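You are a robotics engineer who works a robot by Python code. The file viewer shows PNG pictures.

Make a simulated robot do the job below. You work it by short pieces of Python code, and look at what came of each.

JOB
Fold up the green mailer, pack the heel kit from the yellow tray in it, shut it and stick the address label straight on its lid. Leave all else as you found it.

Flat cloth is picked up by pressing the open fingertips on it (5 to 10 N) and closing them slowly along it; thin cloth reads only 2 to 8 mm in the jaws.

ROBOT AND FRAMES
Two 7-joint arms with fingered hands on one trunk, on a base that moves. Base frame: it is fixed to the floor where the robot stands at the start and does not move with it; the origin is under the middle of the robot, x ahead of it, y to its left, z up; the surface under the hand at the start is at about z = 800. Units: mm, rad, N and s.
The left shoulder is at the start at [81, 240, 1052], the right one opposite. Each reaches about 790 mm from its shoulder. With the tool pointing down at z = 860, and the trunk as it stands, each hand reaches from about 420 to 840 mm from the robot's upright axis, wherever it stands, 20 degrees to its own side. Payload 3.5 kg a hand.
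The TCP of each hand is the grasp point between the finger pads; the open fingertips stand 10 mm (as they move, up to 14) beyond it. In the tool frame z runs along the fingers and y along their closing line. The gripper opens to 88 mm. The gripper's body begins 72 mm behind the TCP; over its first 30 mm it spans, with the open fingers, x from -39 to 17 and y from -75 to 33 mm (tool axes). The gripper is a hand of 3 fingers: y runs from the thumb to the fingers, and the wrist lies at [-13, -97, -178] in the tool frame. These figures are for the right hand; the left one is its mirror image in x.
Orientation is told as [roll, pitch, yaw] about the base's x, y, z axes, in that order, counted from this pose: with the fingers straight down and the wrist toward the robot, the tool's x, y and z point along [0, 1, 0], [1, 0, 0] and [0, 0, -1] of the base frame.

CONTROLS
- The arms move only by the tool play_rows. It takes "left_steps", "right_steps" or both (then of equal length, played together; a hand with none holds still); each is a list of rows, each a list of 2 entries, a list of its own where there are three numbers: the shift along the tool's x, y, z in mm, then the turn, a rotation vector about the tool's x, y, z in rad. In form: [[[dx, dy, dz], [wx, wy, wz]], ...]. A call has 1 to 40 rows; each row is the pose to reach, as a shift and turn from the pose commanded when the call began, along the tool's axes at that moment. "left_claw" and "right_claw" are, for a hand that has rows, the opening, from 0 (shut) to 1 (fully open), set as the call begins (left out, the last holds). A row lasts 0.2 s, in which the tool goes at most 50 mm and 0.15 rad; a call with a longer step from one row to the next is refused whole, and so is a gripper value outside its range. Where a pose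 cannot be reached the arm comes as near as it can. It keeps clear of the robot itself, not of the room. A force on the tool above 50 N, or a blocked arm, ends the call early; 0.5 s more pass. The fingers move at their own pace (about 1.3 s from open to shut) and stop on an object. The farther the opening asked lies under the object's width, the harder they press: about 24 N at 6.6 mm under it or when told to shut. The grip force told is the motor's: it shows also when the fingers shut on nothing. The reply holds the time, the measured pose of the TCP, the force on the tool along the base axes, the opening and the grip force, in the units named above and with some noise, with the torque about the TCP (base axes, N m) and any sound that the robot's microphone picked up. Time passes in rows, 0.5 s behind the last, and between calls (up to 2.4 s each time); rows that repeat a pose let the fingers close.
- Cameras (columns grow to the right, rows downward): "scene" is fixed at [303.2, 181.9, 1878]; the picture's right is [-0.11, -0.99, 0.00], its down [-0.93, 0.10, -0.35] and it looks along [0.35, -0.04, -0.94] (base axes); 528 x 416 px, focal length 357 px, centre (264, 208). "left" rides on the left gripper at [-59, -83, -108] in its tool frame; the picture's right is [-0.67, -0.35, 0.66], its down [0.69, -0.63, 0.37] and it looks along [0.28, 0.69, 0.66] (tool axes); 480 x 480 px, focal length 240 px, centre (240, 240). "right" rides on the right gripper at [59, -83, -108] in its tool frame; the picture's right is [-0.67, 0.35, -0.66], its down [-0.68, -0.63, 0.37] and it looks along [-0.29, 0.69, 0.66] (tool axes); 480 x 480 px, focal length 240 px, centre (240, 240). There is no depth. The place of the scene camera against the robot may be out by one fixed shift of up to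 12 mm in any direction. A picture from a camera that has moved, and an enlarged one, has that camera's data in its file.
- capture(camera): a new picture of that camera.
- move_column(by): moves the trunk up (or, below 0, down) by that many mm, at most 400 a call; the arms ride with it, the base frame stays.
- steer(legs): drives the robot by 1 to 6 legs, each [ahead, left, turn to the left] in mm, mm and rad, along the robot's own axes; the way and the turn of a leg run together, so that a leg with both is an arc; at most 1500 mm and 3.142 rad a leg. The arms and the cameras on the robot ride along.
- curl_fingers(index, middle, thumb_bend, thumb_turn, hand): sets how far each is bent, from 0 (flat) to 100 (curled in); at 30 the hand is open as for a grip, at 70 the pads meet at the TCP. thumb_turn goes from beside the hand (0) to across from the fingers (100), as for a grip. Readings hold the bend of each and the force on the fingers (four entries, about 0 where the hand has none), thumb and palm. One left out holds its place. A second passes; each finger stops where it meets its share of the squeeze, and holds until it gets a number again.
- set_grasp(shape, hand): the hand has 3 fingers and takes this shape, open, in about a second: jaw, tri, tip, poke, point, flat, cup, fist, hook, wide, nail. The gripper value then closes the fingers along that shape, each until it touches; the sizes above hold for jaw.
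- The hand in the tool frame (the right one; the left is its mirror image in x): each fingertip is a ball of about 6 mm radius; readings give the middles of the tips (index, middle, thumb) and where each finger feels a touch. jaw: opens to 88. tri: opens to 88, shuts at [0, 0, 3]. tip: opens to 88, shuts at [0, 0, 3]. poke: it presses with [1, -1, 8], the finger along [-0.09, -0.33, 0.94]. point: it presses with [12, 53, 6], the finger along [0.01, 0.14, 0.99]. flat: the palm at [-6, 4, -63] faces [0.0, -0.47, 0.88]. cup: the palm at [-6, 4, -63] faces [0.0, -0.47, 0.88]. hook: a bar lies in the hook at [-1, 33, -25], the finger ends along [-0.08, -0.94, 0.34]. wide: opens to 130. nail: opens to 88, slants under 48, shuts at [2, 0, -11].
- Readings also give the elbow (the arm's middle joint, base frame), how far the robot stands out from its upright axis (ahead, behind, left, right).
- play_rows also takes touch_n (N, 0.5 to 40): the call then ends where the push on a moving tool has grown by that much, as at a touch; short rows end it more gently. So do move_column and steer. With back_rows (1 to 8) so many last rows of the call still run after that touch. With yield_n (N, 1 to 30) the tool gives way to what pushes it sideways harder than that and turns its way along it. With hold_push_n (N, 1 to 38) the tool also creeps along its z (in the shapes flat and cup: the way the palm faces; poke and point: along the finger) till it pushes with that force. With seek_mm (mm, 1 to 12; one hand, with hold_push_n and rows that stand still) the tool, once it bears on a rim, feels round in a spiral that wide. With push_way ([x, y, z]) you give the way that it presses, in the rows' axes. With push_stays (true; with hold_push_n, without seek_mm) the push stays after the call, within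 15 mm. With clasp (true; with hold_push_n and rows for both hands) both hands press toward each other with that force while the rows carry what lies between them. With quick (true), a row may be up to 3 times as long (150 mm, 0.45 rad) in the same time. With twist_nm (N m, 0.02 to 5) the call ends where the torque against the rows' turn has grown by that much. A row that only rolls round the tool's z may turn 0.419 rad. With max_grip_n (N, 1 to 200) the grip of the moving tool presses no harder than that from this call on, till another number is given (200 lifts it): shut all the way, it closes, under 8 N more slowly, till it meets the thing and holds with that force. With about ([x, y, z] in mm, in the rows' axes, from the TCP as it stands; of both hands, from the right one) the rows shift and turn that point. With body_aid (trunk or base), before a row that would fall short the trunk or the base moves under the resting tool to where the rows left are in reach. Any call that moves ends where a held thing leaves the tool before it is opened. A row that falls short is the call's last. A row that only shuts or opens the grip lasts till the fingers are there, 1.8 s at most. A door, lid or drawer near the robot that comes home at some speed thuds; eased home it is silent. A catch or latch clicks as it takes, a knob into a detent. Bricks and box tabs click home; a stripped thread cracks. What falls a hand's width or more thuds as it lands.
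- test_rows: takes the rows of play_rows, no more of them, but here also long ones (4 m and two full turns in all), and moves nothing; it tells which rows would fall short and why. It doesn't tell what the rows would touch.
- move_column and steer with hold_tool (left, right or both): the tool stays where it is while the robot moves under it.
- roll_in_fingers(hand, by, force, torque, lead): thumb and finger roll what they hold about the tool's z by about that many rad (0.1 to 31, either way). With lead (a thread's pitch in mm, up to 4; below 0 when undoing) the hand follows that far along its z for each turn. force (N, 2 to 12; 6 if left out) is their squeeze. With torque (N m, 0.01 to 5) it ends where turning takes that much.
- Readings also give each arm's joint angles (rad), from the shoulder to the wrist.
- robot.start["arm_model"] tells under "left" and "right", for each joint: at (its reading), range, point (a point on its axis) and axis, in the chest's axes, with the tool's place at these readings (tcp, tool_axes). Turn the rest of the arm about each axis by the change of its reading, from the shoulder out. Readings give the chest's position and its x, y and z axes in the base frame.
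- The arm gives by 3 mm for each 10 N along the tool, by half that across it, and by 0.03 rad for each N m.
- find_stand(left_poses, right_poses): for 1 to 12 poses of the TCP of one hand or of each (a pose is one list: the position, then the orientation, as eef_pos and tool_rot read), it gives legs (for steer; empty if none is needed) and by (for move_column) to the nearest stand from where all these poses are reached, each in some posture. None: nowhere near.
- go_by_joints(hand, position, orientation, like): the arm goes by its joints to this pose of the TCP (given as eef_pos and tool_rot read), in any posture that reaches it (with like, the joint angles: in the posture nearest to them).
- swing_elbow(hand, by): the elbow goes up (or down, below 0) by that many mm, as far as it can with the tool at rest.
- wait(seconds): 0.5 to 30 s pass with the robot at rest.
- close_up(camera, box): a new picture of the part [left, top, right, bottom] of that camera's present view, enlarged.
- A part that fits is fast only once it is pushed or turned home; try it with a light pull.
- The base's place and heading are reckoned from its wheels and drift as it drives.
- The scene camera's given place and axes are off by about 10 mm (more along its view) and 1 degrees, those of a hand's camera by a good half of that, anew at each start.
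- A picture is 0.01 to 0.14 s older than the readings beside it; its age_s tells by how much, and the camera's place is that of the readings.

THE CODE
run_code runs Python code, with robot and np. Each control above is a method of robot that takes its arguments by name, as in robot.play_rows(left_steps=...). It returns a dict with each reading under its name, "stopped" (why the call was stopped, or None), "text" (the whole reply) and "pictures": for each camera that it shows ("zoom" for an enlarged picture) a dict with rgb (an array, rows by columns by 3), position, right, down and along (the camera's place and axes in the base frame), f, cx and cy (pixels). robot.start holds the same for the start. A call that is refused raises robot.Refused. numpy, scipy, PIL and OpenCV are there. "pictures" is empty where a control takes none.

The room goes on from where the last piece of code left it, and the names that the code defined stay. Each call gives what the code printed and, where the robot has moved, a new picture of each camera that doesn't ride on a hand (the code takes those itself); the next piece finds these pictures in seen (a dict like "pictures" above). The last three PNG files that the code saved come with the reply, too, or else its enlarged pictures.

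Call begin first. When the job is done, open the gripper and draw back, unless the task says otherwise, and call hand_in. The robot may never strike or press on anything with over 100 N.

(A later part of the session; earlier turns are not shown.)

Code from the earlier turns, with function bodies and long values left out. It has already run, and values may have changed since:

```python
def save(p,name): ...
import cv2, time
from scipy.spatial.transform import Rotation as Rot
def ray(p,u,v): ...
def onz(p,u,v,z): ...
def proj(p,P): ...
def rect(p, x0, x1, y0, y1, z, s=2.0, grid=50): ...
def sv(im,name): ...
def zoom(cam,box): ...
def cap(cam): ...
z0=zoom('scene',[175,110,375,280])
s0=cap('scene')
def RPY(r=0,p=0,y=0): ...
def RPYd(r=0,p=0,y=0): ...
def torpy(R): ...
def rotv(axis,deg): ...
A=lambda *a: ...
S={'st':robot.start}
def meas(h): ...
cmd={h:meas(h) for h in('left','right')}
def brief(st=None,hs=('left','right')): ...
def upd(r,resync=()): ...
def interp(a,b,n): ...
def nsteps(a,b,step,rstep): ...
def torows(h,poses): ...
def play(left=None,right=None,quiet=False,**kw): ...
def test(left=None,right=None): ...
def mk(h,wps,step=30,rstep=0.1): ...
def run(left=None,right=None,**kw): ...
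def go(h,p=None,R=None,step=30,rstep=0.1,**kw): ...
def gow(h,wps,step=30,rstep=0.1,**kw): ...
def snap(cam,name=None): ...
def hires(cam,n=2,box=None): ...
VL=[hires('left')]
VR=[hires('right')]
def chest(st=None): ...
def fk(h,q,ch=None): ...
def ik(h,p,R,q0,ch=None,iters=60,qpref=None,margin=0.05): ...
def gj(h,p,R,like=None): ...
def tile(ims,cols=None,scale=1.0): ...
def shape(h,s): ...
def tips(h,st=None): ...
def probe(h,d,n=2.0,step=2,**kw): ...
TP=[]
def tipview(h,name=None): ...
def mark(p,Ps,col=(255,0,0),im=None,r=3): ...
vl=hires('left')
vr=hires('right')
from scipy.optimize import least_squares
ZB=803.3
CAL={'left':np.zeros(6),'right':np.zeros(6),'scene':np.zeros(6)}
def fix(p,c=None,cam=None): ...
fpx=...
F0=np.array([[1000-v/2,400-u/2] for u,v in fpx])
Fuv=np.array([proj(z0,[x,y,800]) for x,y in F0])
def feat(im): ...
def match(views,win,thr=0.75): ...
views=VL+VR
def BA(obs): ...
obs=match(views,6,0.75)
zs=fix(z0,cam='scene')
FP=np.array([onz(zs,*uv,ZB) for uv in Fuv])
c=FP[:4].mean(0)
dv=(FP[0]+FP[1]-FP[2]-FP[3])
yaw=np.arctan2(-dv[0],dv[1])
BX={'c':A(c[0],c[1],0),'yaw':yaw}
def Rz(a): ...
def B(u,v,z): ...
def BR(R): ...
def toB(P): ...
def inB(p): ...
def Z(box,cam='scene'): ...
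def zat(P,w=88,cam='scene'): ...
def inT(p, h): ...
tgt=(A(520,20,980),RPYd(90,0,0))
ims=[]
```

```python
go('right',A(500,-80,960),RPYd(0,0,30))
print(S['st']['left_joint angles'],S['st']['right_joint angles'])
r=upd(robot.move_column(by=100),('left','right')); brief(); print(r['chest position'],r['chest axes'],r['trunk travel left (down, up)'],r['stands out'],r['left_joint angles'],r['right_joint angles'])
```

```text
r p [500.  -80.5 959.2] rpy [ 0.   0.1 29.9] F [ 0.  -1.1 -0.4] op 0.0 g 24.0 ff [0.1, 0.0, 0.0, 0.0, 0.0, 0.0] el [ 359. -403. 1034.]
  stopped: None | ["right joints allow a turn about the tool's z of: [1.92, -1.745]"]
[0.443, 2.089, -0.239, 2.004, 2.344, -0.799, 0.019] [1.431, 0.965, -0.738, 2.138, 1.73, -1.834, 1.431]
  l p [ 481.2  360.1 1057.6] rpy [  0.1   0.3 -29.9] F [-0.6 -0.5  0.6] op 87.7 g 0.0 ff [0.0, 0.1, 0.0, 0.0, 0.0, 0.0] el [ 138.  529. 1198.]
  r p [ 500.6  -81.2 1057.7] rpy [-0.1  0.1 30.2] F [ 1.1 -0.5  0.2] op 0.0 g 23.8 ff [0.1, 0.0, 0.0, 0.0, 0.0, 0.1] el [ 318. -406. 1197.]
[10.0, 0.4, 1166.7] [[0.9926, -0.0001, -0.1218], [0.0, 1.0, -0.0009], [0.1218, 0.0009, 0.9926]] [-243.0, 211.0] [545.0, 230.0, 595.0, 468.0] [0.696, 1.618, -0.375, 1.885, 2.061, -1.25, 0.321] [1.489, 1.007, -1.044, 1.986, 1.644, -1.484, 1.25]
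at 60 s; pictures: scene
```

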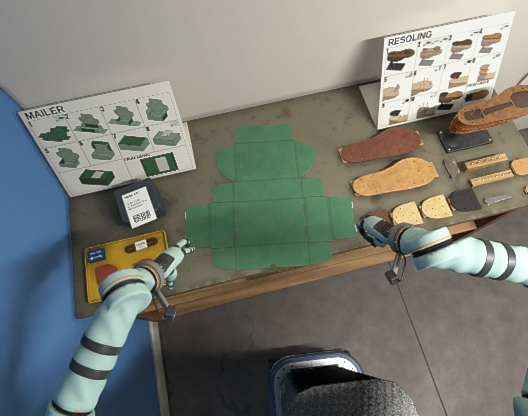

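```python
r=upd(robot.steer(legs=[[150,50,0]]),('left','right')); brief(); print(r['robot x, y, heading'],r['chest position'])
run(left=mk('left',[(A(560,330,960),RPYd(0,0,-45))]),right=mk('right',[(A(570,-50,960),RPYd(0,0,45))]))
upd(robot.wait(seconds=0.5))
v1=[hires('left'),hires('right')]
ob=match(v1,12,0.8)
zs=fix(z0,cam='scene')
for i in(0,1):
    d=np.array([onz(fix(v1[i]),*uv,ZB)-onz(zs,*Fuv[k],ZB) for k,j,uv,mx in ob if j==i]); print(len(d),np.median(d,0),d.std(0))
```

```text
l p [ 634.   410.  1058.7] rpy [  0.    0.2 -30.2] F [-0.8  0.2  0.2] op 87.7 g 0.0 ff [0.1, 0.0, 0.0, 0.0, 0.0, 0.0] el [ 291.  580. 1196.]
  r p [ 652.9  -30.4 1057.8] rpy [-0.1  0.2 30. ] F [-0.8  0.6 -1.5] op 0.0 g 23.9 ff [0.0, 0.1, 0.0, 0.1, 0.1, 0.0] el [ 469. -354. 1200.]
[149.5, 52.4, 0.002] [161.0, 52.1, 1168.1]
   ! right off by [-2.2  0.6  2.1] 0.004
  l p [557.6 329.1 960.5] rpy [  0.4  -0.1 -44.8] F [-0.4 -0.8  0.4] op 87.7 g 0.1 ff [0.0, 0.1, 0.1, 0.0, 0.1, 0.0] el [ 269.  588. 1167.]
  r p [567.8 -49.4 962.1] rpy [-0.2 -0.1 45.1] F [-0.1 -0.5  0.7] op 0.0 g 24.0 ff [0.0, 0.1, 0.0, 0.0, 0.0, 0.0] el [ 420. -400. 1137.]
  stopped: None | ["left joints allow a turn about the tool's z of: [1.745, -1.571]", "right joints allow a turn about the tool's z of: [1.222, -2.094]"]
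19 [ 0.48 -0.53  0.  ] [0.72 1.05 0.  ]
21 [-0.5  -2.99  0.  ] [1.4  1.56 0.  ]
at 69 s; pictures: scene, 135_zoom.png, 136_zoom.png, 137_zoom.png
```

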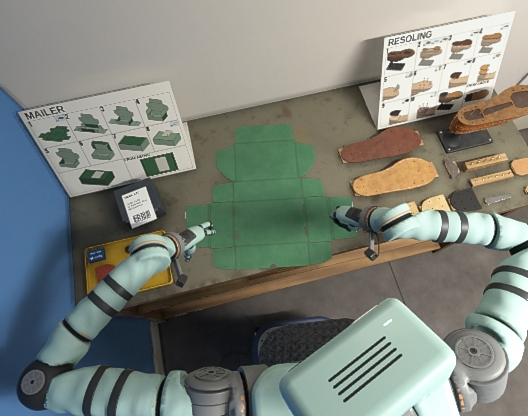

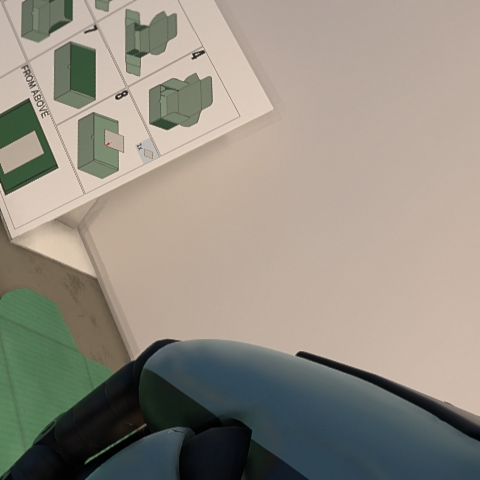

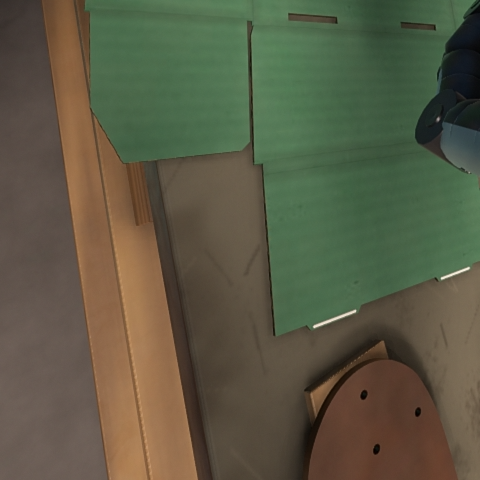

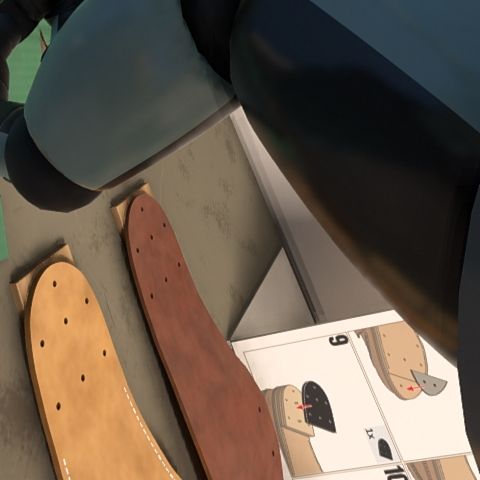

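```python
SOFF=A(0,-1.5,0)
_fix=fix
def fix(p,c=None,cam=None):
    q=_fix(p,c,cam)
    if (cam or p.get('cam','scene'))=='scene': q['position']=q['position']+SOFF
    return q
BX['c']=BX['c']+SOFF
ZH=801.8; TH=1.5
PAN={}
def addp(n,par,hp,ax,poly): PAN[n]=dict(par=par,hp=A(*hp,0),ax=A(*ax,0),poly=np.array([[u,v,0] for u,v in poly],float))
addp('base',None,(0,0),(1,0),[(-74.2,-116),(74.2,-116),(74.2,116),(-74.2,116)])
addp('F','base',(-74.2,0),(0,1),[(-74.2,-112.7),(-74.2,112.7),(-147.3,112.7),(-147.3,-112.7)])
addp('K','base',(74.2,0),(0,-1),[(74.2,-112.7),(74.2,112.7),(147.3,112.7),(147.3,-112.7)])
addp('lid','K',(147.3,0),(0,-1),[(147.3,-104.8),(147.3,104.8),(291.7,104.8),(291.7,-104.8)])
addp('T','lid',(291.7,0),(0,-1),[(291.7,-100),(291.7,100),(340,100),(353,94),(359,80),(359,-80),(353,-94),(340,-100)])
for s,n in((1,'l'),(-1,'r')):
    for k,w in((-1,'F'),(1,'K')):
        addp('e'+w+n,w,(0,s*112.7),(s,0),[(k*77,s*112.7),(k*77,s*178),(k*81,s*182.2),(k*129,s*182.2),(k*141.5,s*157),(k*145,s*112.7)])
    addp('d'+n,'lid',(0,s*104.8),(s,0),[(149.5,s*104.8),(154,s*122),(170,s*142),(210,s*168.5),(262.5,s*168.5),(284,s*104.8)])
    addp('S'+n,'base',(0,s*116),(s,0),[(-75,s*116),(75,s*116),(75,s*189.3),(-75,s*189.3)])
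    addp('R'+n,'S'+n,(0,s*189.3),(s,0),[(-71.5,s*189.3),(71.5,s*189.3),(71.5,s*195.9),(-71.5,s*195.9)])
    addp('I'+n,'R'+n,(0,s*195.9),(s,0),[(-71.5,s*195.9),(71.5,s*195.9),(68.5,s*267),(-68.5,s*267)])
ANG={n:0.0 for n in PAN}
def ptf(n,ang=None):
    ang=ANG if ang is None else {**ANG,**ang}
    p=PAN[n]
    if p['par'] is None: return Rz(BX['yaw']),BX['c']+A(0,0,ZH)
    R,t=ptf(p['par'],ang); Ri=cv2.Rodrigues(p['ax']*np.radians(ang[n]))[0]
    return R@Ri,R@(p['hp']-Ri@p['hp'])+t
def pp(n,u,v,w=0,ang=None):
    R,t=ptf(n,ang); return R@A(u,v,w)+t
def overlay(p,ang=None,names=None,im=None,col=(255,60,60),w=0):
    im=np.ascontiguousarray(np.asarray(p['rgb']).astype(np.uint8).copy()) if im is None else im
    for n in names or PAN:
        R,t=ptf(n,ang); P=(PAN[n]['poly']+A(0,0,w))@R.T+t
        for a,b in zip(P,np.roll(P,-1,0)):
            Q=a+(b-a)*np.linspace(0,1,8)[:,None]; Q=Q[(Q-p['position'])@p['along']>15]
            if len(Q)>1: cv2.polylines(im,[np.round(proj(p,Q)*16-8).astype(np.int32)],False,col,1,cv2.LINE_AA,4)
    return im
def chain(pts,rs,lab):
    out=[]
    for i in range(len(pts)-1):
        a,b=np.array(pts[i],float),np.array(pts[i+1],float); n=max(1,int(np.linalg.norm(b-a)/5))
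        for t in np.arange(n)/n: out.append((*(a+(b-a)*t),rs[i]+(rs[i+1]-rs[i])*t,lab))
    out.append((*pts[-1],rs[-1],lab+'_tip' if lab in('ix','md','th') else lab)); return out
BODY=chain([(10,22,-70),(8,-40,-92)],[11,15],'palm')+chain([(-12,22,-71),(-14,-40,-92)],[11,15],'palm')+chain([(-8,-55,-118),(-13,-80,-150),(-13,-97,-178)],[35,40,45],'wrist')+chain([(20,-62,-112),(62,-90,-115)],[10,12],'cam')+[(62,-90,-115,22,'cam')]
FING={'open':([(12,28,-68),(9,42,-32),(6,48,-11),(5,50,2.5)],[(-10,28,-70),(-10,54,-33),(-10,54,-9),(-9,50,3)],[(10,-22,-85),(5,-37,-46),(2,-45,-17),(0,-50,1)]),
'shut':([(12,28,-68),(9,14,-32),(6,6,-11),(5,-1,2)],[(-10,28,-70),(-10,25,-23),(-10,11,-4),(-10,-1,2)],[(10,-22,-85),(5,-24,-42),(2,-8,-15),(-1,1,0.6)]),
'point':([(12,28,-68),(12,48,-37),(12,54,-16),(12,54,0)],[(-10,28,-70),(-9,22,-25),(-8,-3,-27),(-8,-5,-46)],[(10,-22,-85),(20,-3,-52),(20,20,-33),(16,29,-23)]),
'poke':([(12,28,-68),(8,18,-32),(4,8,-12),(2,0,3)],[(-10,28,-70),(-9,24,-24),(-8,0,-22),(-7,-3,-39)],[(10,-22,-85),(10,-32,-46),(8,-18,-24),(6,-3,-34)]),
'flat':([(12,28,-68),(11,57,-44),(10,72,-30),(10,79,-20)],[(-10,28,-70),(-9,58,-34),(-9,73,-18),(-9,82,-9)],[(10,-22,-85),(35,8,-62),(38,32,-50),(34,47,-40)]),
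'nail':([(12,28,-68),(6,50,-36),(2,41,-16),(1,26,-10)],[(-10,28,-70),(-9,24,-24),(-8,0,-24),(-8,-3,-40)],[(10,-22,-85),(5,-38,-46),(2,-44,-18),(0,-26,-11.5)])}
def handsph(h,sh):
    if isinstance(sh,str): f=[np.array(x,float) for x in FING[sh]]
    else: f=[np.array(a,float)*sh+np.array(b,float)*(1-sh) for a,b in zip(FING['open'],FING['shut'])]
    L=BODY+chain(f[0],[8,7.5,6.5,6],'ix')+chain(f[1],[8,7.5,6.5,6],'md')+chain(f[2],[13,11,7,6],'th')
    P=np.array([l[:3] for l in L]);r=np.array([l[3] for l in L]);lab=np.array([l[4] for l in L])
    if h=='left': P=P*A(-1,1,1)
    return P,r,lab
def polydist(P,poly):
    x=P[:,:2]; a=poly[:,:2]; b=np.roll(a,-1,0); d=b-a
    t=np.clip(((x[:,None]-a)*d).sum(-1)/(d*d).sum(-1),0,1); e=np.linalg.norm(x[:,None]-a-t[...,None]*d,axis=-1).min(1)
    cr=d[:,0]*(x[:,None,1]-a[:,1])-d[:,1]*(x[:,None,0]-a[:,0]); ins=(cr>=-1e-6).all(1)|(cr<=1e-6).all(1)
    e[ins]=0; return np.hypot(e,np.maximum(np.abs(P[:,2])-TH,0))
def clear(h,pose,sh,ang=None,lim=6,other=None):
    P,r,lab=handsph(h,sh); W=P@pose[1].T+pose[0]; out=[]
    for n in PAN:
        R,t=ptf(n,ang); d=polydist((W-t)@R,PAN[n]['poly'])-r
        if d.min()<lim: i=d.argmin(); out.append(f'{n}:{lab[i]} {d[i]:.1f}')
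    ont=W[:,0]>(TE[0]-TE[1]*W[:,1]); d=np.where(ont,W[:,2]-800.3,np.hypot(np.maximum(W[:,2]-800.3,0),(TE[0]-TE[1]*W[:,1])-W[:,0]))-r
    if d.min()<lim: i=d.argmin(); out.append(f'table:{lab[i]} {d[i]:.1f}')
    if other is not None:
        P2,r2,lab2=handsph('left' if h=='right' else 'right',other[1]); W2=P2@other[0][1].T+other[0][0]
        D=np.linalg.norm(W[:,None]-W2,axis=-1)-r[:,None]-r2; i,j=np.unravel_index(D.argmin(),D.shape)
        if D[i,j]<30: out.append(f'hand:{lab[i]}-{lab2[j]} {D[i,j]:.0f}')
    return out
a,b=B(-150,0,0),B(-118,-185,0); print(a,b)
TE=(a[0]+a[1]*(b[0]-a[0])/(a[1]-b[1]),(b[0]-a[0])/(a[1]-b[1])); print(TE)
sv(tile([overlay(fix(v),w=1.5) for v in v1]),'a.png')
sv(rect(fix(hires('scene',2,[60,190,456,346])) if False else fix(z0),470,620,-150,400,800.3,s=2.5,grid=25),'b.png')
```

```text
[501.17 138.12   0.  ] [524.19 -48.21   0.  ]
(np.float64(518.2311869629436), np.float64(0.1235457135190407))
at 69 s; pictures: a.png, b.png
```

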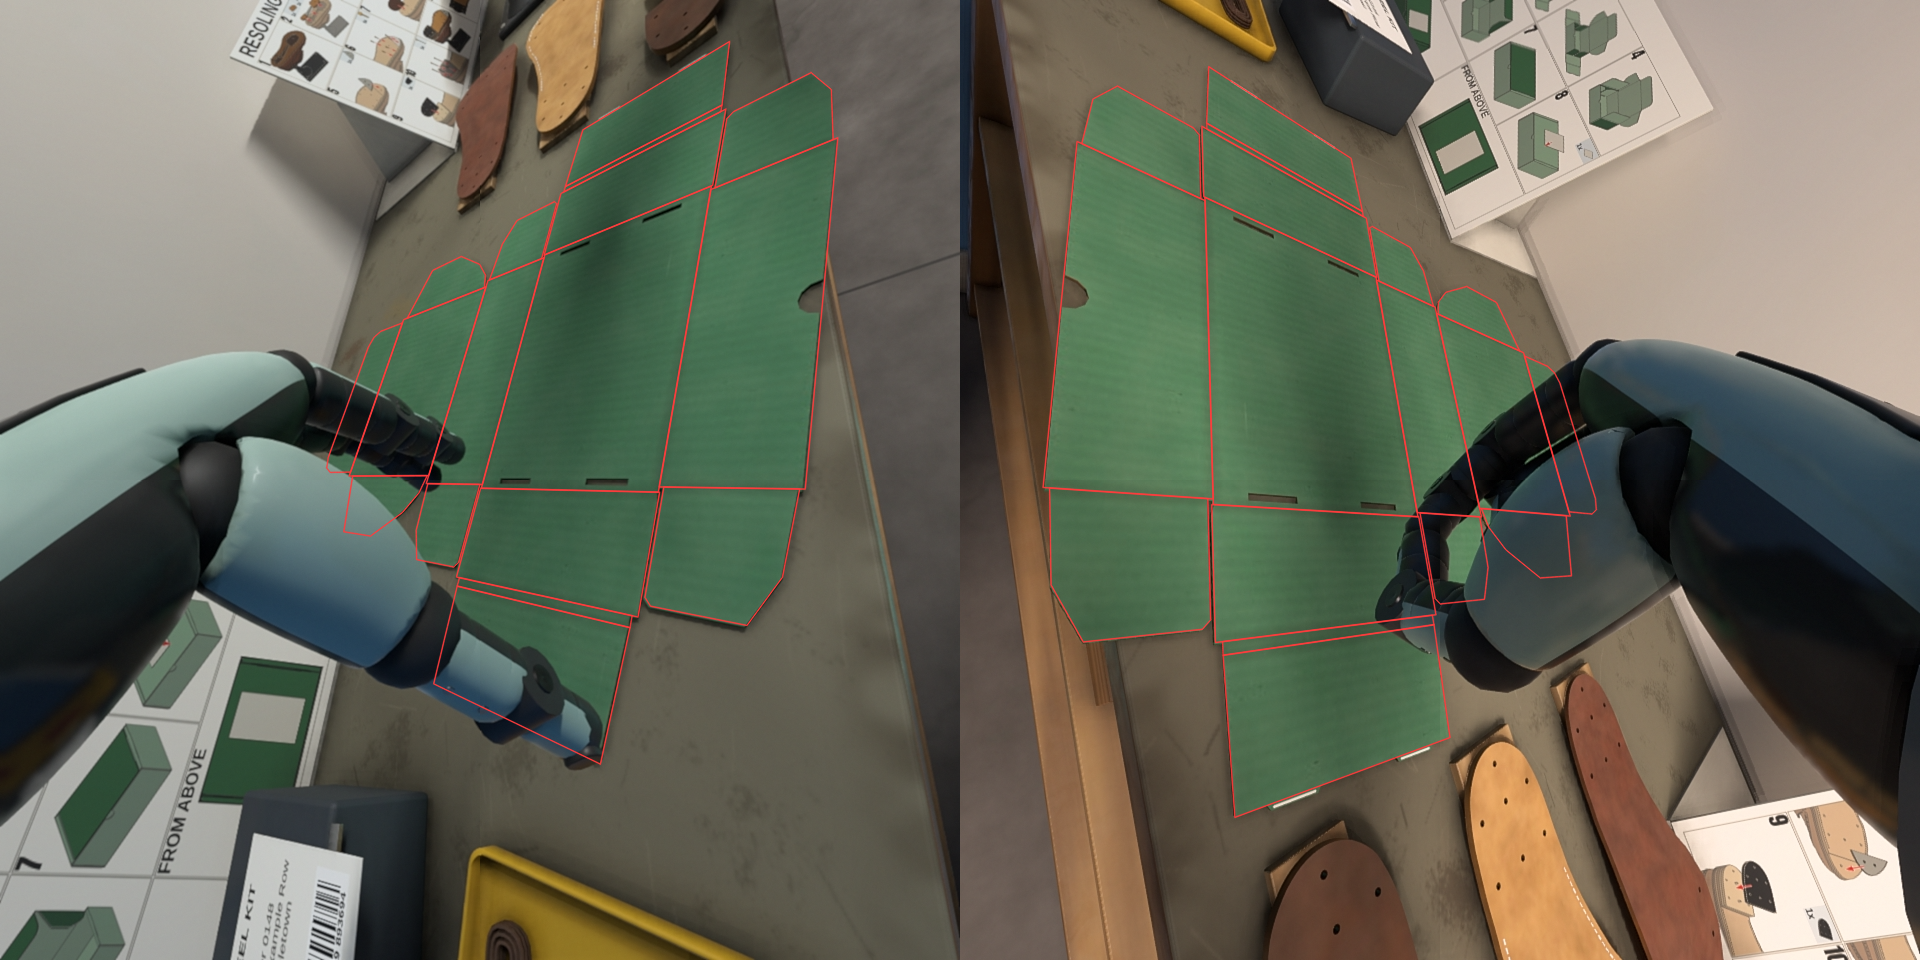

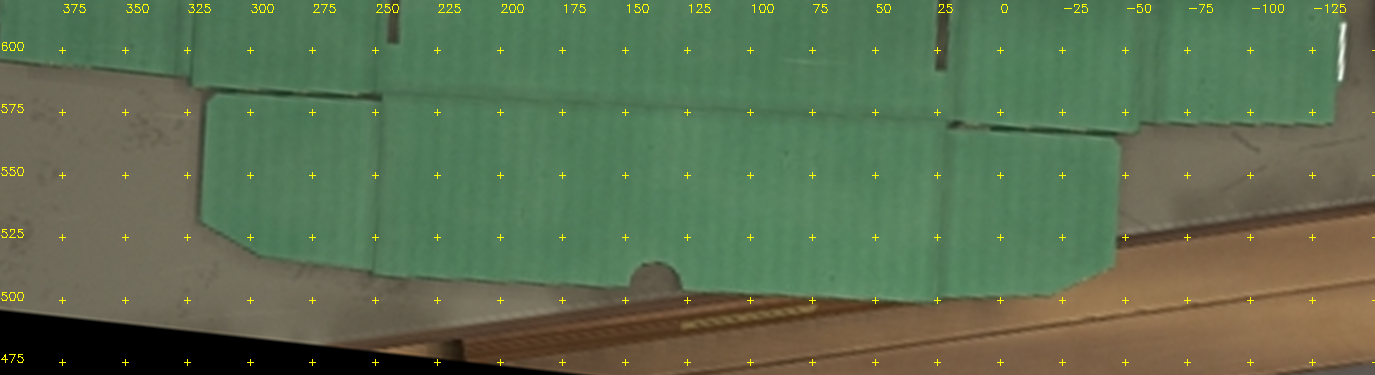

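```python
def HP(tip,R,off=(0,0,2)): return (np.asarray(tip,float)-R@np.array(off,float),R)
def armcheck(h,poses,q=None):
    q=np.array(S['st'][h+'_joint angles']) if q is None else q
    for P in poses:
        q,e,er,pts=ik(h,*P,q); print('  q',q,'e %.1f %.2f'%(e,er),'el',np.round(pts[3]),'wr',np.round(pts[6]))
holdL=HP(B(0,25,ZB+6),BR(RPYd(0,0,-80)))
planF=[]
for th,r_,pit in[(-8,70,-75),(0,70,-75),(10,69,-75),(20,66,-72),(35,62,-65),(50,60,-55),(70,58,-45),(90,58,-35),(105,58,-30),(120,58,-25)]:
    R=BR(RPYd(0,pit,35)); P=HP(pp('F',-74.2-r_,-95,-7.5,{'F':th}),R); planF.append((th,P))
    print(th,np.round(P[0]),clear('right',P,'shut',{'F':max(th,0)},other=(holdL,'open')),clear('left',holdL,'open',{'F':max(th,0)}))
pre=(planF[0][1][0]+A(-35,-15,0),planF[0][1][1])
print(test(right=[(A(470,0,900),RPYd(0,-40,35)),pre]+[p for t,p in planF])['text'])
print(test(left=[holdL])['text'])
armcheck('right',[pre]+[p for t,p in planF[::3]]); armcheck('left',[holdL])
```

```text
-8 [502.  42. 785.] ['F:md -6.8', 'eFr:md -2.5', 'table:md_tip -1.2'] ['base:md_tip -1.0', 'table:md_tip 2.0']
0 [501.  42. 795.] ['F:md -5.9', 'eFr:md 1.9', 'table:md_tip 0.5'] ['base:md_tip -1.0', 'table:md_tip 2.0']
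10 [501.  42. 807.] ['F:md -6.2', 'eFr:md 2.1', 'table:md_tip 1.7'] ['base:md_tip -1.0', 'table:md_tip 2.0']
20 [506.  42. 818.] ['F:md -6.2', 'eFr:md 2.5'] ['base:md_tip -1.0', 'table:md_tip 2.0']
35 [516.  41. 832.] ['F:md -6.2', 'eFr:md 2.9'] ['base:md_tip -1.0', 'table:md_tip 2.0']
50 [527.  41. 844.] ['F:md -6.2', 'eFr:md 3.5'] ['base:md_tip -1.0', 'table:md_tip 2.0']
70 [544.  40. 855.] ['F:md -6.2', 'eFr:md_tip 3.2'] ['base:md_tip -1.0', 'table:md_tip 2.0']
90 [564.  39. 861.] ['F:md -6.2', 'eFr:md_tip 3.1'] ['base:md_tip -1.0', 'table:md_tip 2.0']
105 [579.  39. 861.] ['F:md -6.5', 'eFr:md_tip 3.1'] ['base:md_tip -1.0', 'table:md_tip 2.0']
120 [594.  38. 858.] ['F:md -5.7', 'eFr:md_tip 3.1'] ['base:md_tip -1.0', 'table:md_tip 2.0']
right hand would fall short: row 1, 2, 3, 4, 5, 9 (row 1: joint 4 at its end (1 is at the shoulder); short by 66.0 mm and 0.367 rad; another posture of the arm reaches the last pose; with body_aid the robot looks for a place from which the rows are in reach)
right fingertips at the last pose, as now bent (base frame): [[588.0, 40.0, 869.0], [577.0, 20.0, 902.0], [584.0, 35.0, 866.0]]
every row is in reach
left fingertips at the last pose, as now bent (base frame): [[653.0, 106.0, 810.0], [667.0, 107.0, 809.0], [645.0, 205.0, 811.0]]
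  q [ 0.04  0.48 -1.09  1.59 -2.08 -1.13  2.87] e 0.1 0.00 el [ 188. -305.  884.] wr [351. -62. 758.]
  q [ 0.12  0.42 -1.06  1.52 -2.07 -1.09  2.87] e 0.0 0.00 el [ 213. -288.  878.] wr [386. -47. 758.]
  q [ 0.08  0.47 -1.02  1.72 -2.02 -0.89  2.68] e 0.1 0.00 el [ 204. -304.  884.] wr [388. -48. 799.]
  q [ 0.2   0.55 -0.91  2.13 -0.52 -0.7   1.26] e 0.1 0.00 el [ 244. -323.  897.] wr [433. -45. 905.]
  q [ 0.55  0.58 -0.92  2.1   0.29 -1.13  1.13] e 0.0 0.00 el [ 350. -320.  934.] wr [504. -34. 952.]
  q [ 0.86  0.68 -0.8   1.45  1.8  -1.28 -0.46] e 0.0 0.00 el [ 426.  429. 1006.] wr [657. 221. 945.]
at 72 s; pictures: scene
```

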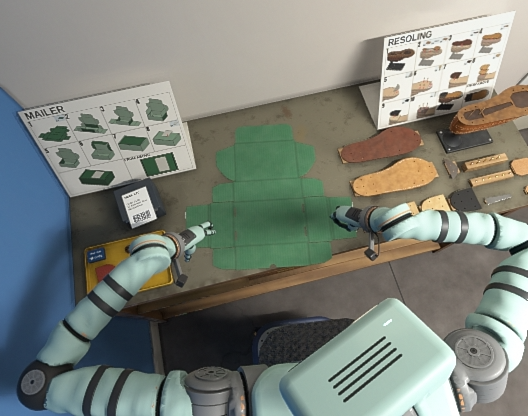

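```python
def claw(h,v,n=7,**kw):
    r=play(**{h:[cmd[h]]*n,h+'_claw':v},quiet=True,**kw); print(h,'claw',v,r[h+'_fingertips'],r[h+'_bend'],r[h+'_opening'],r[h+'_grip_force']); return r
def curl(h,**kw):
    r=upd(robot.curl_fingers(hand=h,**kw)); print(h,'curl',r[h+'_fingertips'],r[h+'_bend']); return r
claw('right',0.45)
curl('right',index=5,middle=5)
r=upd(robot.wait(seconds=1)); print(r['right_fingertips'],r['right_bend'])
z=zat(tips('right')[2],120,'left'); sv(mark(z,tips('right')),'a.png')
z=zat(tips('right')[2],120,'right'); sv(mark(z,tips('right')),'b.png')
```

```text
! right off by [-2.1  0.7  2.3] 0.004
right claw 0.45 [[0.1, 25.7, -10.1], [-7.5, -2.9, -39.6], [0.7, -25.6, -11.3]] [59.0, 93.0, 39.0, 100.0] 39.5 0.0
right curl [[7.3, 52.6, -7.4], [-8.1, 13.2, -13.7], [0.6, -27.2, -10.8]] [31.0, 73.0, 39.0, 100.0]
[[9.2, 70.0, -10.6], [-8.8, 53.2, -4.6], [1.1, -25.8, -10.7]] [13.0, 29.0, 39.0, 100.0]
at 78 s; pictures: scene, a.png, b.png
```

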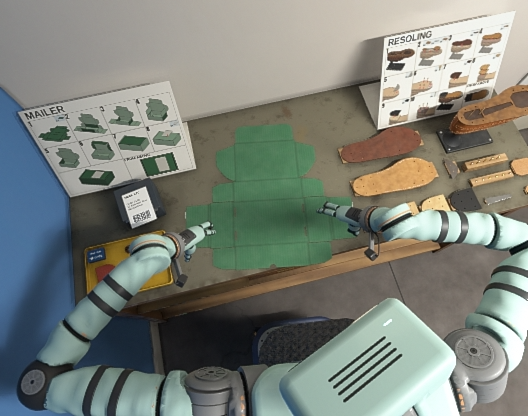

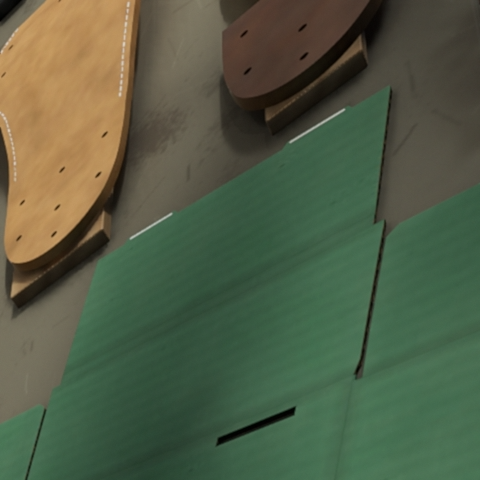

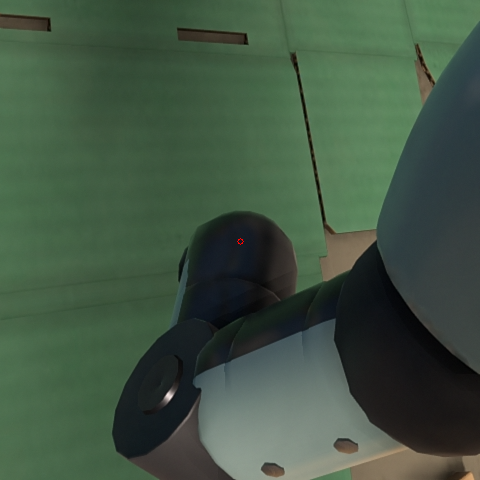

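```python
r=upd(robot.wait(seconds=1.5)); print(r['right_fingertips'],r['right_bend'])
FING['thook']=([(12,28,-68),(11,56,-43),(10,70,-28),(10,77,-17)],[(-10,28,-70),(-9,58,-34),(-9,73,-18),(-9,81,-9)],FING['nail'][2])
TT=A(0.8,-26,-11)
holdL=HP(B(0,45,ZB+6),BR(RPYd(0,0,-80)))
planF=[]
for th,r_,pit in[(-8,69,-25),(0,69,-25),(10,68,-25),(20,66,-25),(35,63,-25),(50,61,-25),(70,60,-22),(90,60,-20),(105,60,-15),(120,60,-10)]:
    R=BR(RPYd(0,pit,12)); P=HP(pp('F',-74.2-r_,-98,-7.5,{'F':th}),R,TT); planF.append((th,P))
    print(th,np.round(P[0]),clear('right',P,'thook',{'F':max(th,0)},other=(holdL,'open')),clear('left',holdL,'open',{'F':max(th,0)}))
pre=(planF[0][1][0]+A(-22,-3,0),planF[0][1][1]); print(clear('right',pre,'thook'))
pre0=(pre[0]+A(0,0,60),pre[1])
print(test(right=[pre0,pre]+[p for t,p in planF])['text'])
armcheck('right',[pre0,pre]+[p for t,p in planF[::3]])
```

```text
[[8.2, 76.0, -15.9], [-9.3, 78.1, -8.1], [0.7, -27.5, -11.2]] [5.0, 10.0, 38.0, 100.0]
-8 [533.  44. 786.] ['table:th_tip 2.6'] ['base:md_tip -1.0', 'table:md_tip 2.0']
0 [531.  44. 795.] ['F:th_tip -0.5', 'table:th_tip 4.3'] ['base:md_tip -1.0', 'table:md_tip 2.0']
10 [532.  44. 807.] ['F:th_tip -0.4', 'table:th_tip 5.5'] ['base:md_tip -1.0', 'table:md_tip 2.0']
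20 [536.  43. 818.] ['F:th_tip -0.4'] ['base:md_tip -1.0', 'table:md_tip 2.0']
35 [544.  43. 833.] ['F:th_tip -0.3'] ['base:md_tip -1.0', 'table:md_tip 2.0']
50 [555.  42. 845.] ['F:th_tip -0.3'] ['base:md_tip -1.0', 'table:md_tip 2.0']
70 [573.  42. 855.] ['F:th_tip -0.1'] ['base:md_tip -1.0', 'table:md_tip 2.0']
90 [593.  41. 860.] ['F:th_tip 0.0'] ['base:md_tip -1.0', 'table:md_tip 2.0']
105 [608.  40. 858.] ['F:th_tip 0.1'] ['base:md_tip -1.0', 'table:md_tip 2.0']
120 [623.  39. 851.] ['F:th_tip 0.2'] ['base:md_tip -1.0', 'table:md_tip 2.0']
[]
every row is in reach
right fingertips at the last pose, as now bent (base frame): [[691.0, 60.0, 882.0], [697.0, 43.0, 874.0], [593.0, 36.0, 858.0]]
  q [ 0.68  0.48 -1.37  2.23  0.22 -2.02  2.06] e 0.0 0.00 el [ 376. -283.  934.] wr [400.  10. 940.]
  q [ 0.68  0.49 -1.49  2.05  0.09 -1.87  2.16] e 0.1 0.00 el [ 374. -283.  932.] wr [400.  10. 880.]
  q [ 0.73  0.48 -1.47  2.01  0.11 -1.82  2.15] e 0.0 0.00 el [ 387. -280.  940.] wr [422.  13. 880.]
  q [ 0.74  0.5  -1.41  2.1   0.19 -1.89  2.1 ] e 0.0 0.00 el [ 391. -282.  944.] wr [425.  13. 913.]
  q [ 0.83  0.52 -1.27  2.12  0.4  -1.88  2.  ] e 0.1 0.00 el [ 415. -283.  967.] wr [467.  12. 955.]
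  q [ 0.96  0.53 -1.16  1.93  0.71 -1.73  1.85] e 0.0 0.00 el [ 445. -276.  999.] wr [540.  13. 972.]
at 80 s; pictures: scene
```

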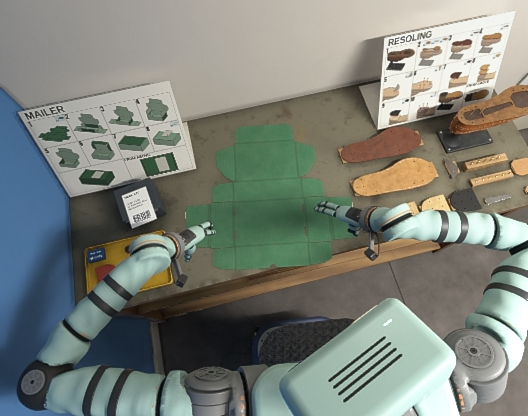

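```python
def mf(h,st=None):
    st=st or S['st']; return np.array(st.get(h+'_mean force',st[h+'_force']),float)
def still(h,n=3,**kw): return play(**{h:[cmd[h]]*n},quiet=True,**kw)
def press(h,N,maxd=25,d=(0,0,-1),tn=2.0):
    d=np.array(d,float); r=probe(h,d*maxd,n=tn,quiet=True)
    if not r['stopped']: print('no touch'); brief(r,[h]); return r
    print(' touch tips',np.round(toB(tips(h)),1).tolist())
    for i in range(5):
        r=still(h); f=-mf(h)@d
        if abs(f-N)<1.2: break
        play(**{h:[(cmd[h][0]+d*np.clip((N-f)/3.0,-3,3),cmd[h][1])]*2},quiet=True)
    print(' pressed',h,mf(h),r[h+'_finger forces'],np.round(toB(tips(h)),1).tolist()); return r
run(left=mk('left',[(holdL[0]+A(0,0,50),holdL[1]),(holdL[0]+A(0,0,12),holdL[1])]),right=mk('right',[(pre0[0]+A(0,0,40),pre0[1]),pre0]))
press('left',10)
go('right',*pre,step=10)
print(toB(tips('right')))
def look(name='a.png',P=None,w=200,cams=('scene','left','right'),ang=None,ov=True):
    ims=[]
    for c in cams:
        if c=='scene': p=zat(B(30,0,850) if P is None else P,w); 
        else: p=fix(dict(cap(c),cam=c))
        S['v'+c]=p
        im=overlay(p,ang) if ov else np.asarray(p['rgb']).astype(np.uint8)
        ims.append(im)
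    sv(tile(ims),name)
look()
z=zat(tips('right')[2],200,'right'); sv(mark(z,tips('right')),'b.png')
```

```text
! right off by [-1.3 -1.   2.6] 0.005
  l p [651.6 175.8 824.6] rpy [  0.2   0.1 -82.8] F [ 0.   0.4 -0.8] op 87.7 g 0.0 ff [0.0, 0.0, 0.1, 0.1, 0.1, 0.0] el [ 421.  447. 1018.]
  r p [509.6  39.6 848.4] rpy [  0.1 -25.2   9.1] F [-0.6  0.6  0.2] op 88.4 g 0.2 ff [0.1, 0.0, 0.0, 0.0, 0.0, 0.0] el [ 390. -282.  944.]
  stopped: None | ["left joints allow a turn about the tool's z of: [3.665, -2.793]", "right joints allow a turn about the tool's z of: [1.047, -2.793]"]
 touch tips [[1.9, -5.1, 810.2], [15.9, -2.7, 809.3], [-9.9, 94.0, 811.9]]
   ! left off by [0.3 0.6 3.1] 0.007
   ! left off by [0.4 0.5 3.3] 0.009
   ! left off by [0.4 0.8 4.8] 0.015
   ! left off by [0.2 0.4 4.4] 0.015
   ! left off by [ 0.2 -1.2  4.1] 0.017
   ! left off by [ 0.4 -1.2  4.3] 0.019
 pressed left [-0.85  1.67  9.56] [0.1, 9.3, 0.1, 0.1, 0.3, 0.1] [[2.4, -6.3, 809.6], [16.4, -3.9, 808.9], [-9.5, 92.8, 809.6]]
   ! right off by [-3.1 -0.5  2.6] 0.005
  r p [507.8  40.1 788.4] rpy [  0.1 -25.2   9.1] F [-0.4 -0.5 -1.3] op 88.4 g 0.0 ff [0.0, 0.1, 0.1, 0.0, 0.0, 0.1] el [ 388. -278.  941.]
  stopped: None | ["right joints allow a turn about the tool's z of: [1.222, -3.142]"]
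[[ -79.64  -76.89  835.17]
 [ -67.13  -91.42  833.31]
 [-167.8  -102.99  786.82]]
at 90 s; pictures: scene, a.png, b.png
```

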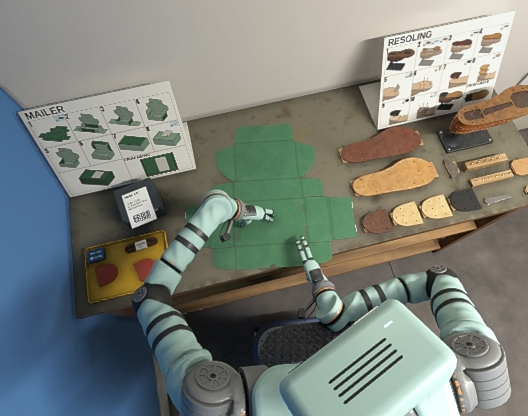

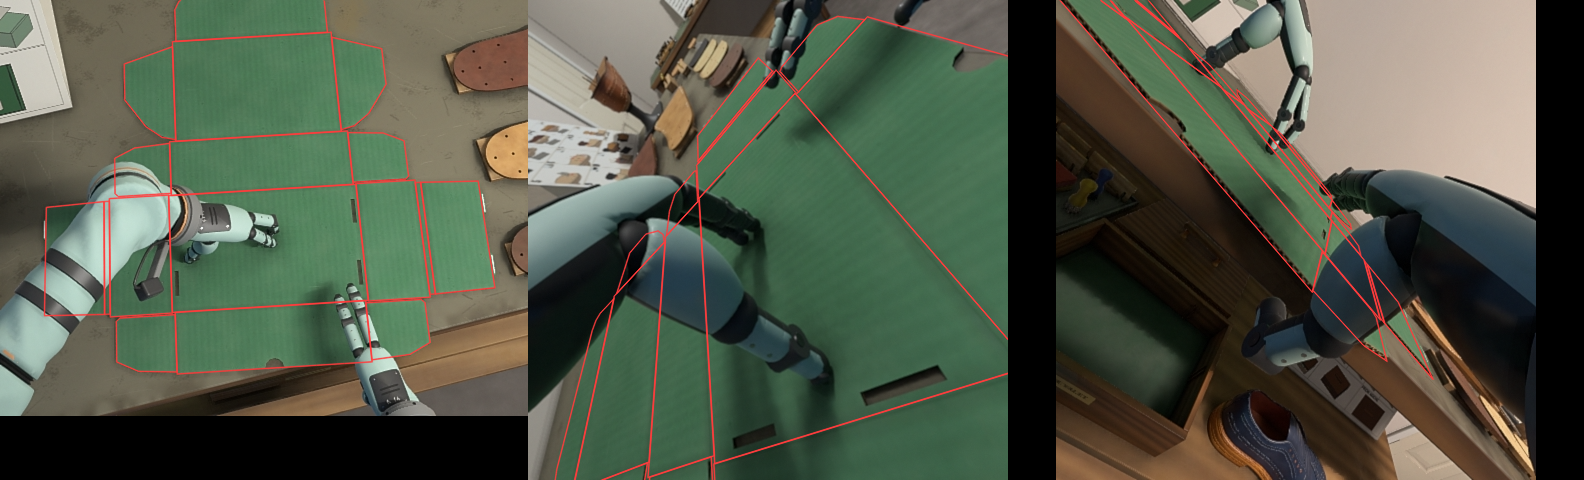

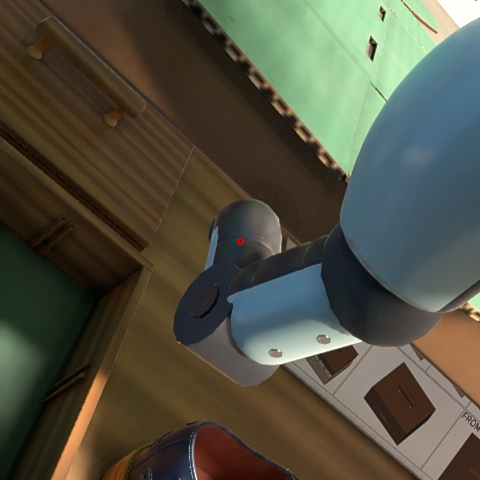

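```python
def play(left=None,right=None,quiet=False,**kw):
    args={};hs=[]
    for h,P in(('left',left),('right',right)):
        if P is not None: args[h+'_steps']=torows(h,P); hs.append(h)
    r=robot.play_rows(**args,**kw); S['st']=r
    for h,P in(('left',left),('right',right)):
        if P is None: continue
        m=meas(h)
        if r['stopped'] or 'hold_push_n' in kw or 'yield_n' in kw: cmd[h]=m
        else:
            cmd[h]=(np.array(P[-1][0],float),P[-1][1])
            e=np.linalg.norm(m[0]-cmd[h][0]); er=np.linalg.norm(Rot.from_matrix(m[1]@cmd[h][1].T).as_rotvec())
            free=np.linalg.norm(r[h+'_force'])<2.2 and max(r[h+'_finger forces'])<0.4
            if (free and (e>4 or er>0.03)) or e>9: print('   !',h,'off by',np.round(m[0]-cmd[h][0],1),round(er,3))
            if free and (e>1.2 or er>0.008) and 'out of reach' not in r['text']: cmd[h]=m
    if not quiet: brief(r,hs)
    return r
def brief(st=None,hs=('left','right')):
    st=st or S['st']
    for h in hs:
        print(' ',h[0],'p',np.round(st[h+'_eef_pos'],1),'rpy',np.round(np.degrees(st[h+'_tool_rot']),1),'F',np.round(mf(h,st),1),'op',st[h+'_opening'],'g',st[h+'_grip_force'],'ff',st[h+'_finger forces'],'el',np.round(st[h+'_elbow']),st.get(h+'_touch',''))
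    extra=[l for l in st['text'].split('\n') if not any(l.startswith(k) for k in('left_','right_','clock','trunk travel','robot x','stands out','chest ','left joints allow','right joints allow'))]
    if extra: print('  >>',extra)
def line(h,tag=''):
    st=S['st']; ex=[l for l in st['text'].split('\n') if not any(l.startswith(k) for k in('left_','right_','clock','trunk travel','robot x','stands out','chest ','left joints allow','right joints allow'))]
    o='left' if h=='right' else 'right'
    print(tag,'F',np.round(mf(h)@Rz(BX['yaw']),1),'ff',st[h+'_finger forces'],'tips',np.round(toB(tips(h)),1).tolist(),'| other F',np.round(mf(o),1),ex if ex else '')
def stepto(h,P,tag='',step=6,rstep=0.06,hold=2,**kw):
    rows=mk(h,[P],step,rstep); r=run(**{h:rows+[rows[-1]]*hold},quiet=True,**kw); line(h,tag); return r
still('right')
stepto('right',planF[0][1],'-8',touch_n=4)
for th,P in planF[1:5]:
    r=stepto('right',P,str(th))
    if np.linalg.norm(mf('right'))>12: break
look(ang={'F':35})
```

```text
! right off by [-2.9 -0.8  2.9] 0.003
-8 F [ 0.1  0.1 -0.1] ff [0.0, 0.1, 0.0, 0.0, 0.0, 0.0] tips [[-53.3, -71.1, 831.5], [-40.8, -85.6, 829.7], [-141.6, -97.2, 783.4]] | other F [-0.4  1.6 10.4] 
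0 F [-0.2  0.3 -0.2] ff [0.0, 0.0, 0.1, 0.0, 0.4, 0.0] tips [[-56.8, -70.9, 841.1], [-44.1, -85.3, 839.2], [-144.7, -98.0, 792.9]] | other F [-0.9  1.8 10.2] 
10 F [ 0.1  0.4 -2. ] ff [0.0, 0.0, 0.1, 0.0, 2.3, 0.0] tips [[-57.7, -72.8, 852.0], [-45.0, -87.2, 850.2], [-145.5, -99.8, 803.6]] | other F [-0.6  1.4  9.1] 
20 F [-0.5 -0.2 -3.5] ff [0.0, 0.0, 0.1, 0.0, 3.3, 0.0] tips [[-52.9, -72.5, 863.8], [-40.2, -86.9, 862.0], [-140.8, -99.2, 814.6]] | other F [-0.4  2.3 11.8] 
35 F [-3.8 -2.1 -3.6] ff [0.0, 0.0, 0.1, 0.0, 4.7, 0.1] tips [[-44.2, -71.6, 879.7], [-31.5, -86.0, 877.9], [-133.9, -99.4, 831.1]] | other F [ 1.3  0.6 12.2]
at 97 s; pictures: scene, a.png
```

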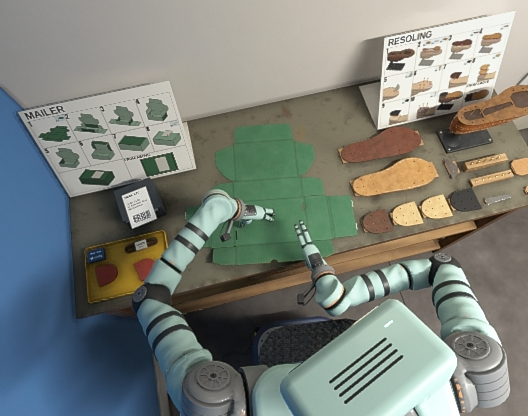

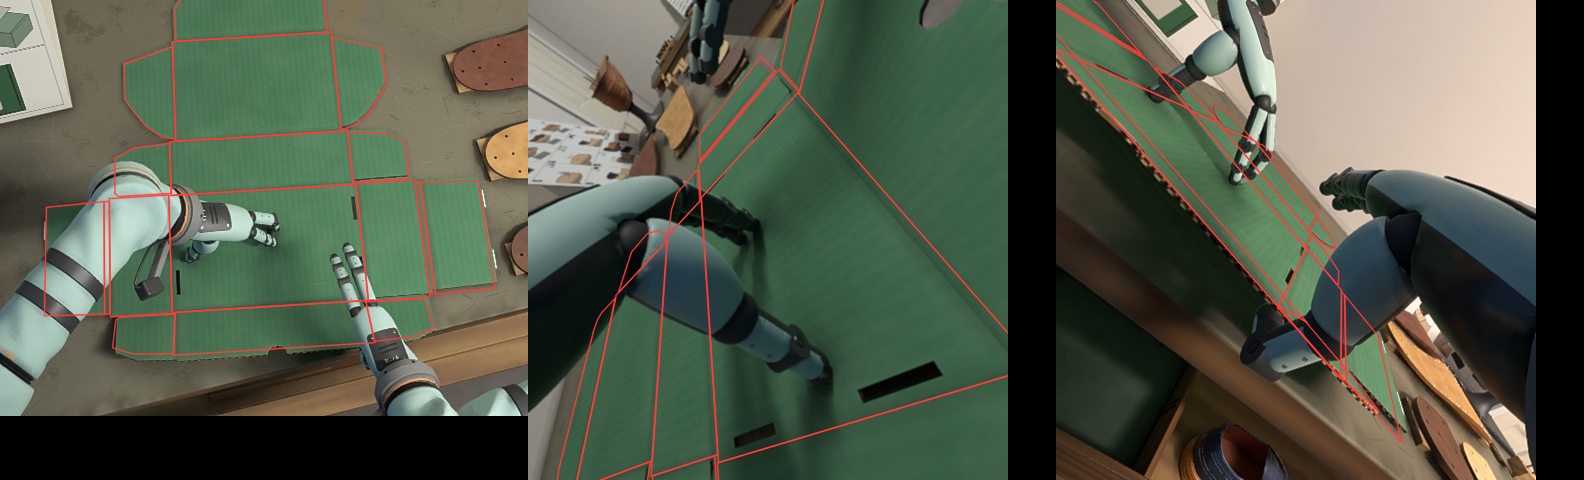

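```python
def nudge(h,d,n=2,tag='nudge',frame='B'):
    d=Rz(BX['yaw'])@np.array(d,float) if frame=='B' else np.array(d,float)
    return stepto(h,(cmd[h][0]+d,cmd[h][1]),tag,hold=n)
nudge('left',[0,0,-2.5])
for th,P in planF[5:8]:
    r=stepto('right',P,str(th))
    if np.linalg.norm(mf('right'))>14: break
look(ang={'F':90})
```

```text
nudge F [ 1.4  1.9 14.1] ff [0.1, 13.2, 0.1, 0.0, 0.9, 0.0] tips [[2.9, -5.9, 810.5], [18.2, -4.0, 810.6], [-9.6, 93.0, 810.0]] | other F [-2.4 -2.1 -3.6] 
50 F [-4.3 -2.3 -2.2] ff [0.0, 0.0, 0.0, 0.0, 4.5, 0.1] tips [[-33.4, -72.8, 890.6], [-20.8, -87.2, 888.7], [-123.3, -100.6, 842.2]] | other F [ 2.9  1.5 12.8] 
70 F [-4.8 -1.5 -0.2] ff [0.0, 0.0, 0.0, 0.0, 4.1, 0.1] tips [[-13.8, -72.3, 897.9], [-1.3, -86.8, 895.4], [-105.4, -99.7, 854.6]] | other F [ 3.4  0.8 12.4] 
90 F [-4.5 -0.8  0.3] ff [0.0, 0.0, 0.1, 0.1, 4.1, 0.1] tips [[7.3, -70.6, 901.6], [19.7, -85.1, 898.9], [-86.5, -97.9, 860.9]] | other F [ 3.7  1.  12.3]
at 103 s; pictures: scene, a.png
```

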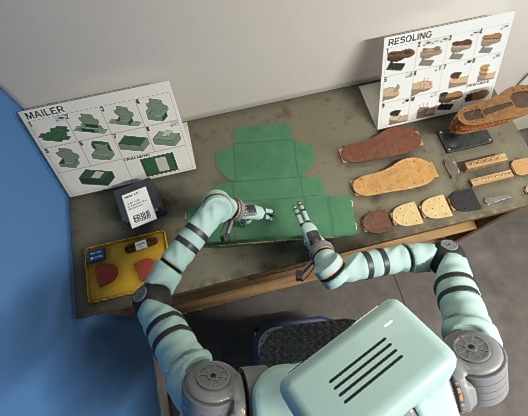

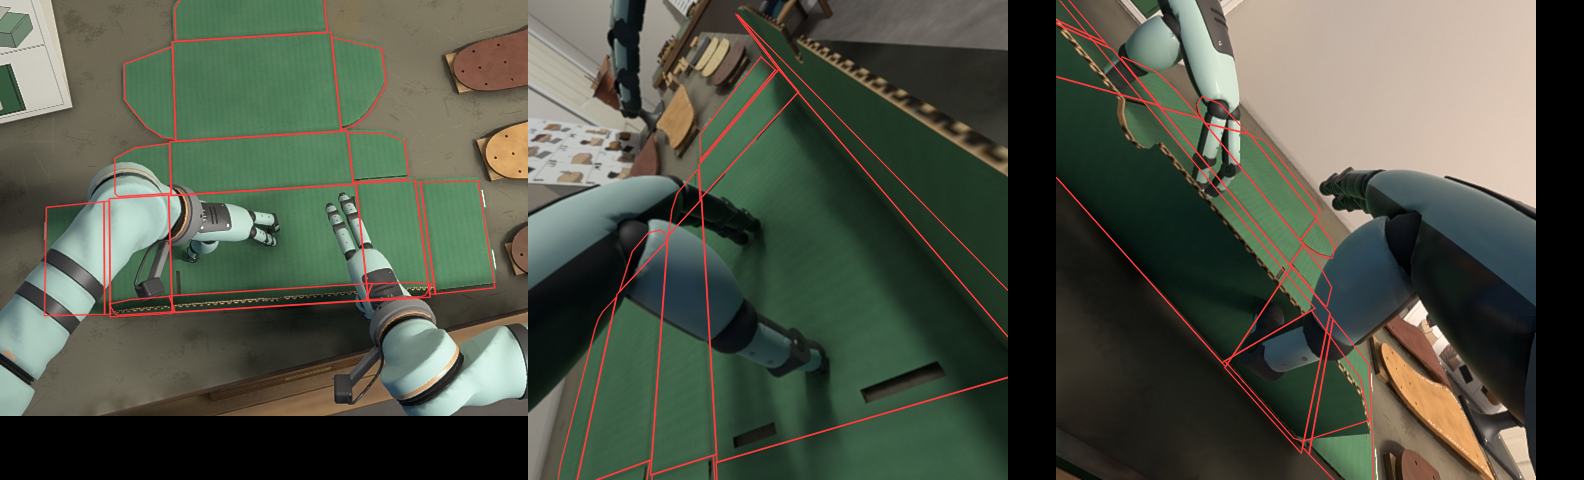

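```python
def PF(th,r_=60,pit=None):
    pit=np.interp(th,[50,70,90,105,120],[-25,-22,-20,-15,-10]) if pit is None else pit
    return HP(pp('F',-74.2-r_,-98,-7.5,{'F':th}),BR(RPYd(0,pit,12)),TT)
def angF():
    t=toB(tips('right'))[2]; du=-74.2-t[0]; dz=t[2]-ZH; return np.degrees(np.arctan2(dz,du)+np.arcsin(7.5/np.hypot(du,dz)))
for th in(102,114,106,98,90,82,74,66):
    r=stepto('right',PF(th),str(th)); print('    ang',angF())
    if max(r['right_finger forces'])<0.25: break
look(ang={'F':angF()})
```

```text
102 F [-3.2  0.2  0.2] ff [0.0, 0.1, 0.1, 0.0, 3.5, 0.0] tips [[22.6, -70.9, 895.9], [34.8, -85.4, 892.6], [-73.7, -98.7, 861.8]] | other F [ 2.9 -0.5 13.2] 
    ang 97.69052781698686
114 F [-3.1  0.3  2.2] ff [0.0, 0.1, 0.0, 0.1, 3.6, 0.0] tips [[35.8, -69.8, 886.1], [47.8, -84.4, 882.2], [-62.3, -98.4, 859.6]] | other F [ 3.6  0.3 12.6] 
    ang 108.96181857791797
106 F [-2.3  0.   0.4] ff [0.0, 0.0, 0.0, 0.0, 2.5, 0.1] tips [[27.4, -70.5, 892.6], [39.5, -85.0, 889.0], [-69.4, -98.5, 861.0]] | other F [ 2.8 -0.5 12. ] 
    ang 101.93195410222904
98 F [-2.1 -0.2  0. ] ff [0.0, 0.0, 0.0, 0.0, 2.1, 0.0] tips [[17.2, -70.9, 897.7], [29.5, -85.4, 894.6], [-75.8, -99.0, 862.4]] | other F [ 3.  -0.  12.4] 
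    ang 95.63273777052525
90 F [-0.6 -0.4 -0.5] ff [0.0, 0.0, 0.0, 0.0, 0.8, 0.0] tips [[8.4, -70.5, 900.1], [20.9, -85.0, 897.4], [-82.9, -98.6, 860.7]] | other F [ 2.8  0.4 12.6] 
    ang 88.86693981079888
82 F [-0.1 -0.2  0.2] ff [0.0, 0.0, 0.1, 0.0, 0.4, 0.1] tips [[0.5, -71.4, 900.0], [13.0, -85.8, 897.4], [-90.1, -98.3, 859.0]] | other F [ 2.9  0.1 13.3] 
    ang 81.70089842874232
74 F [-0.3 -0.3  0.1] ff [0.0, 0.0, 0.0, 0.0, 0.0, 0.0] tips [[-9.1, -70.8, 898.8], [3.4, -85.3, 896.5], [-98.9, -97.8, 856.0]] | other F [ 2.8  0.2 13.8] 
    ang 72.77109221852109
at 114 s; pictures: scene, a.png
```

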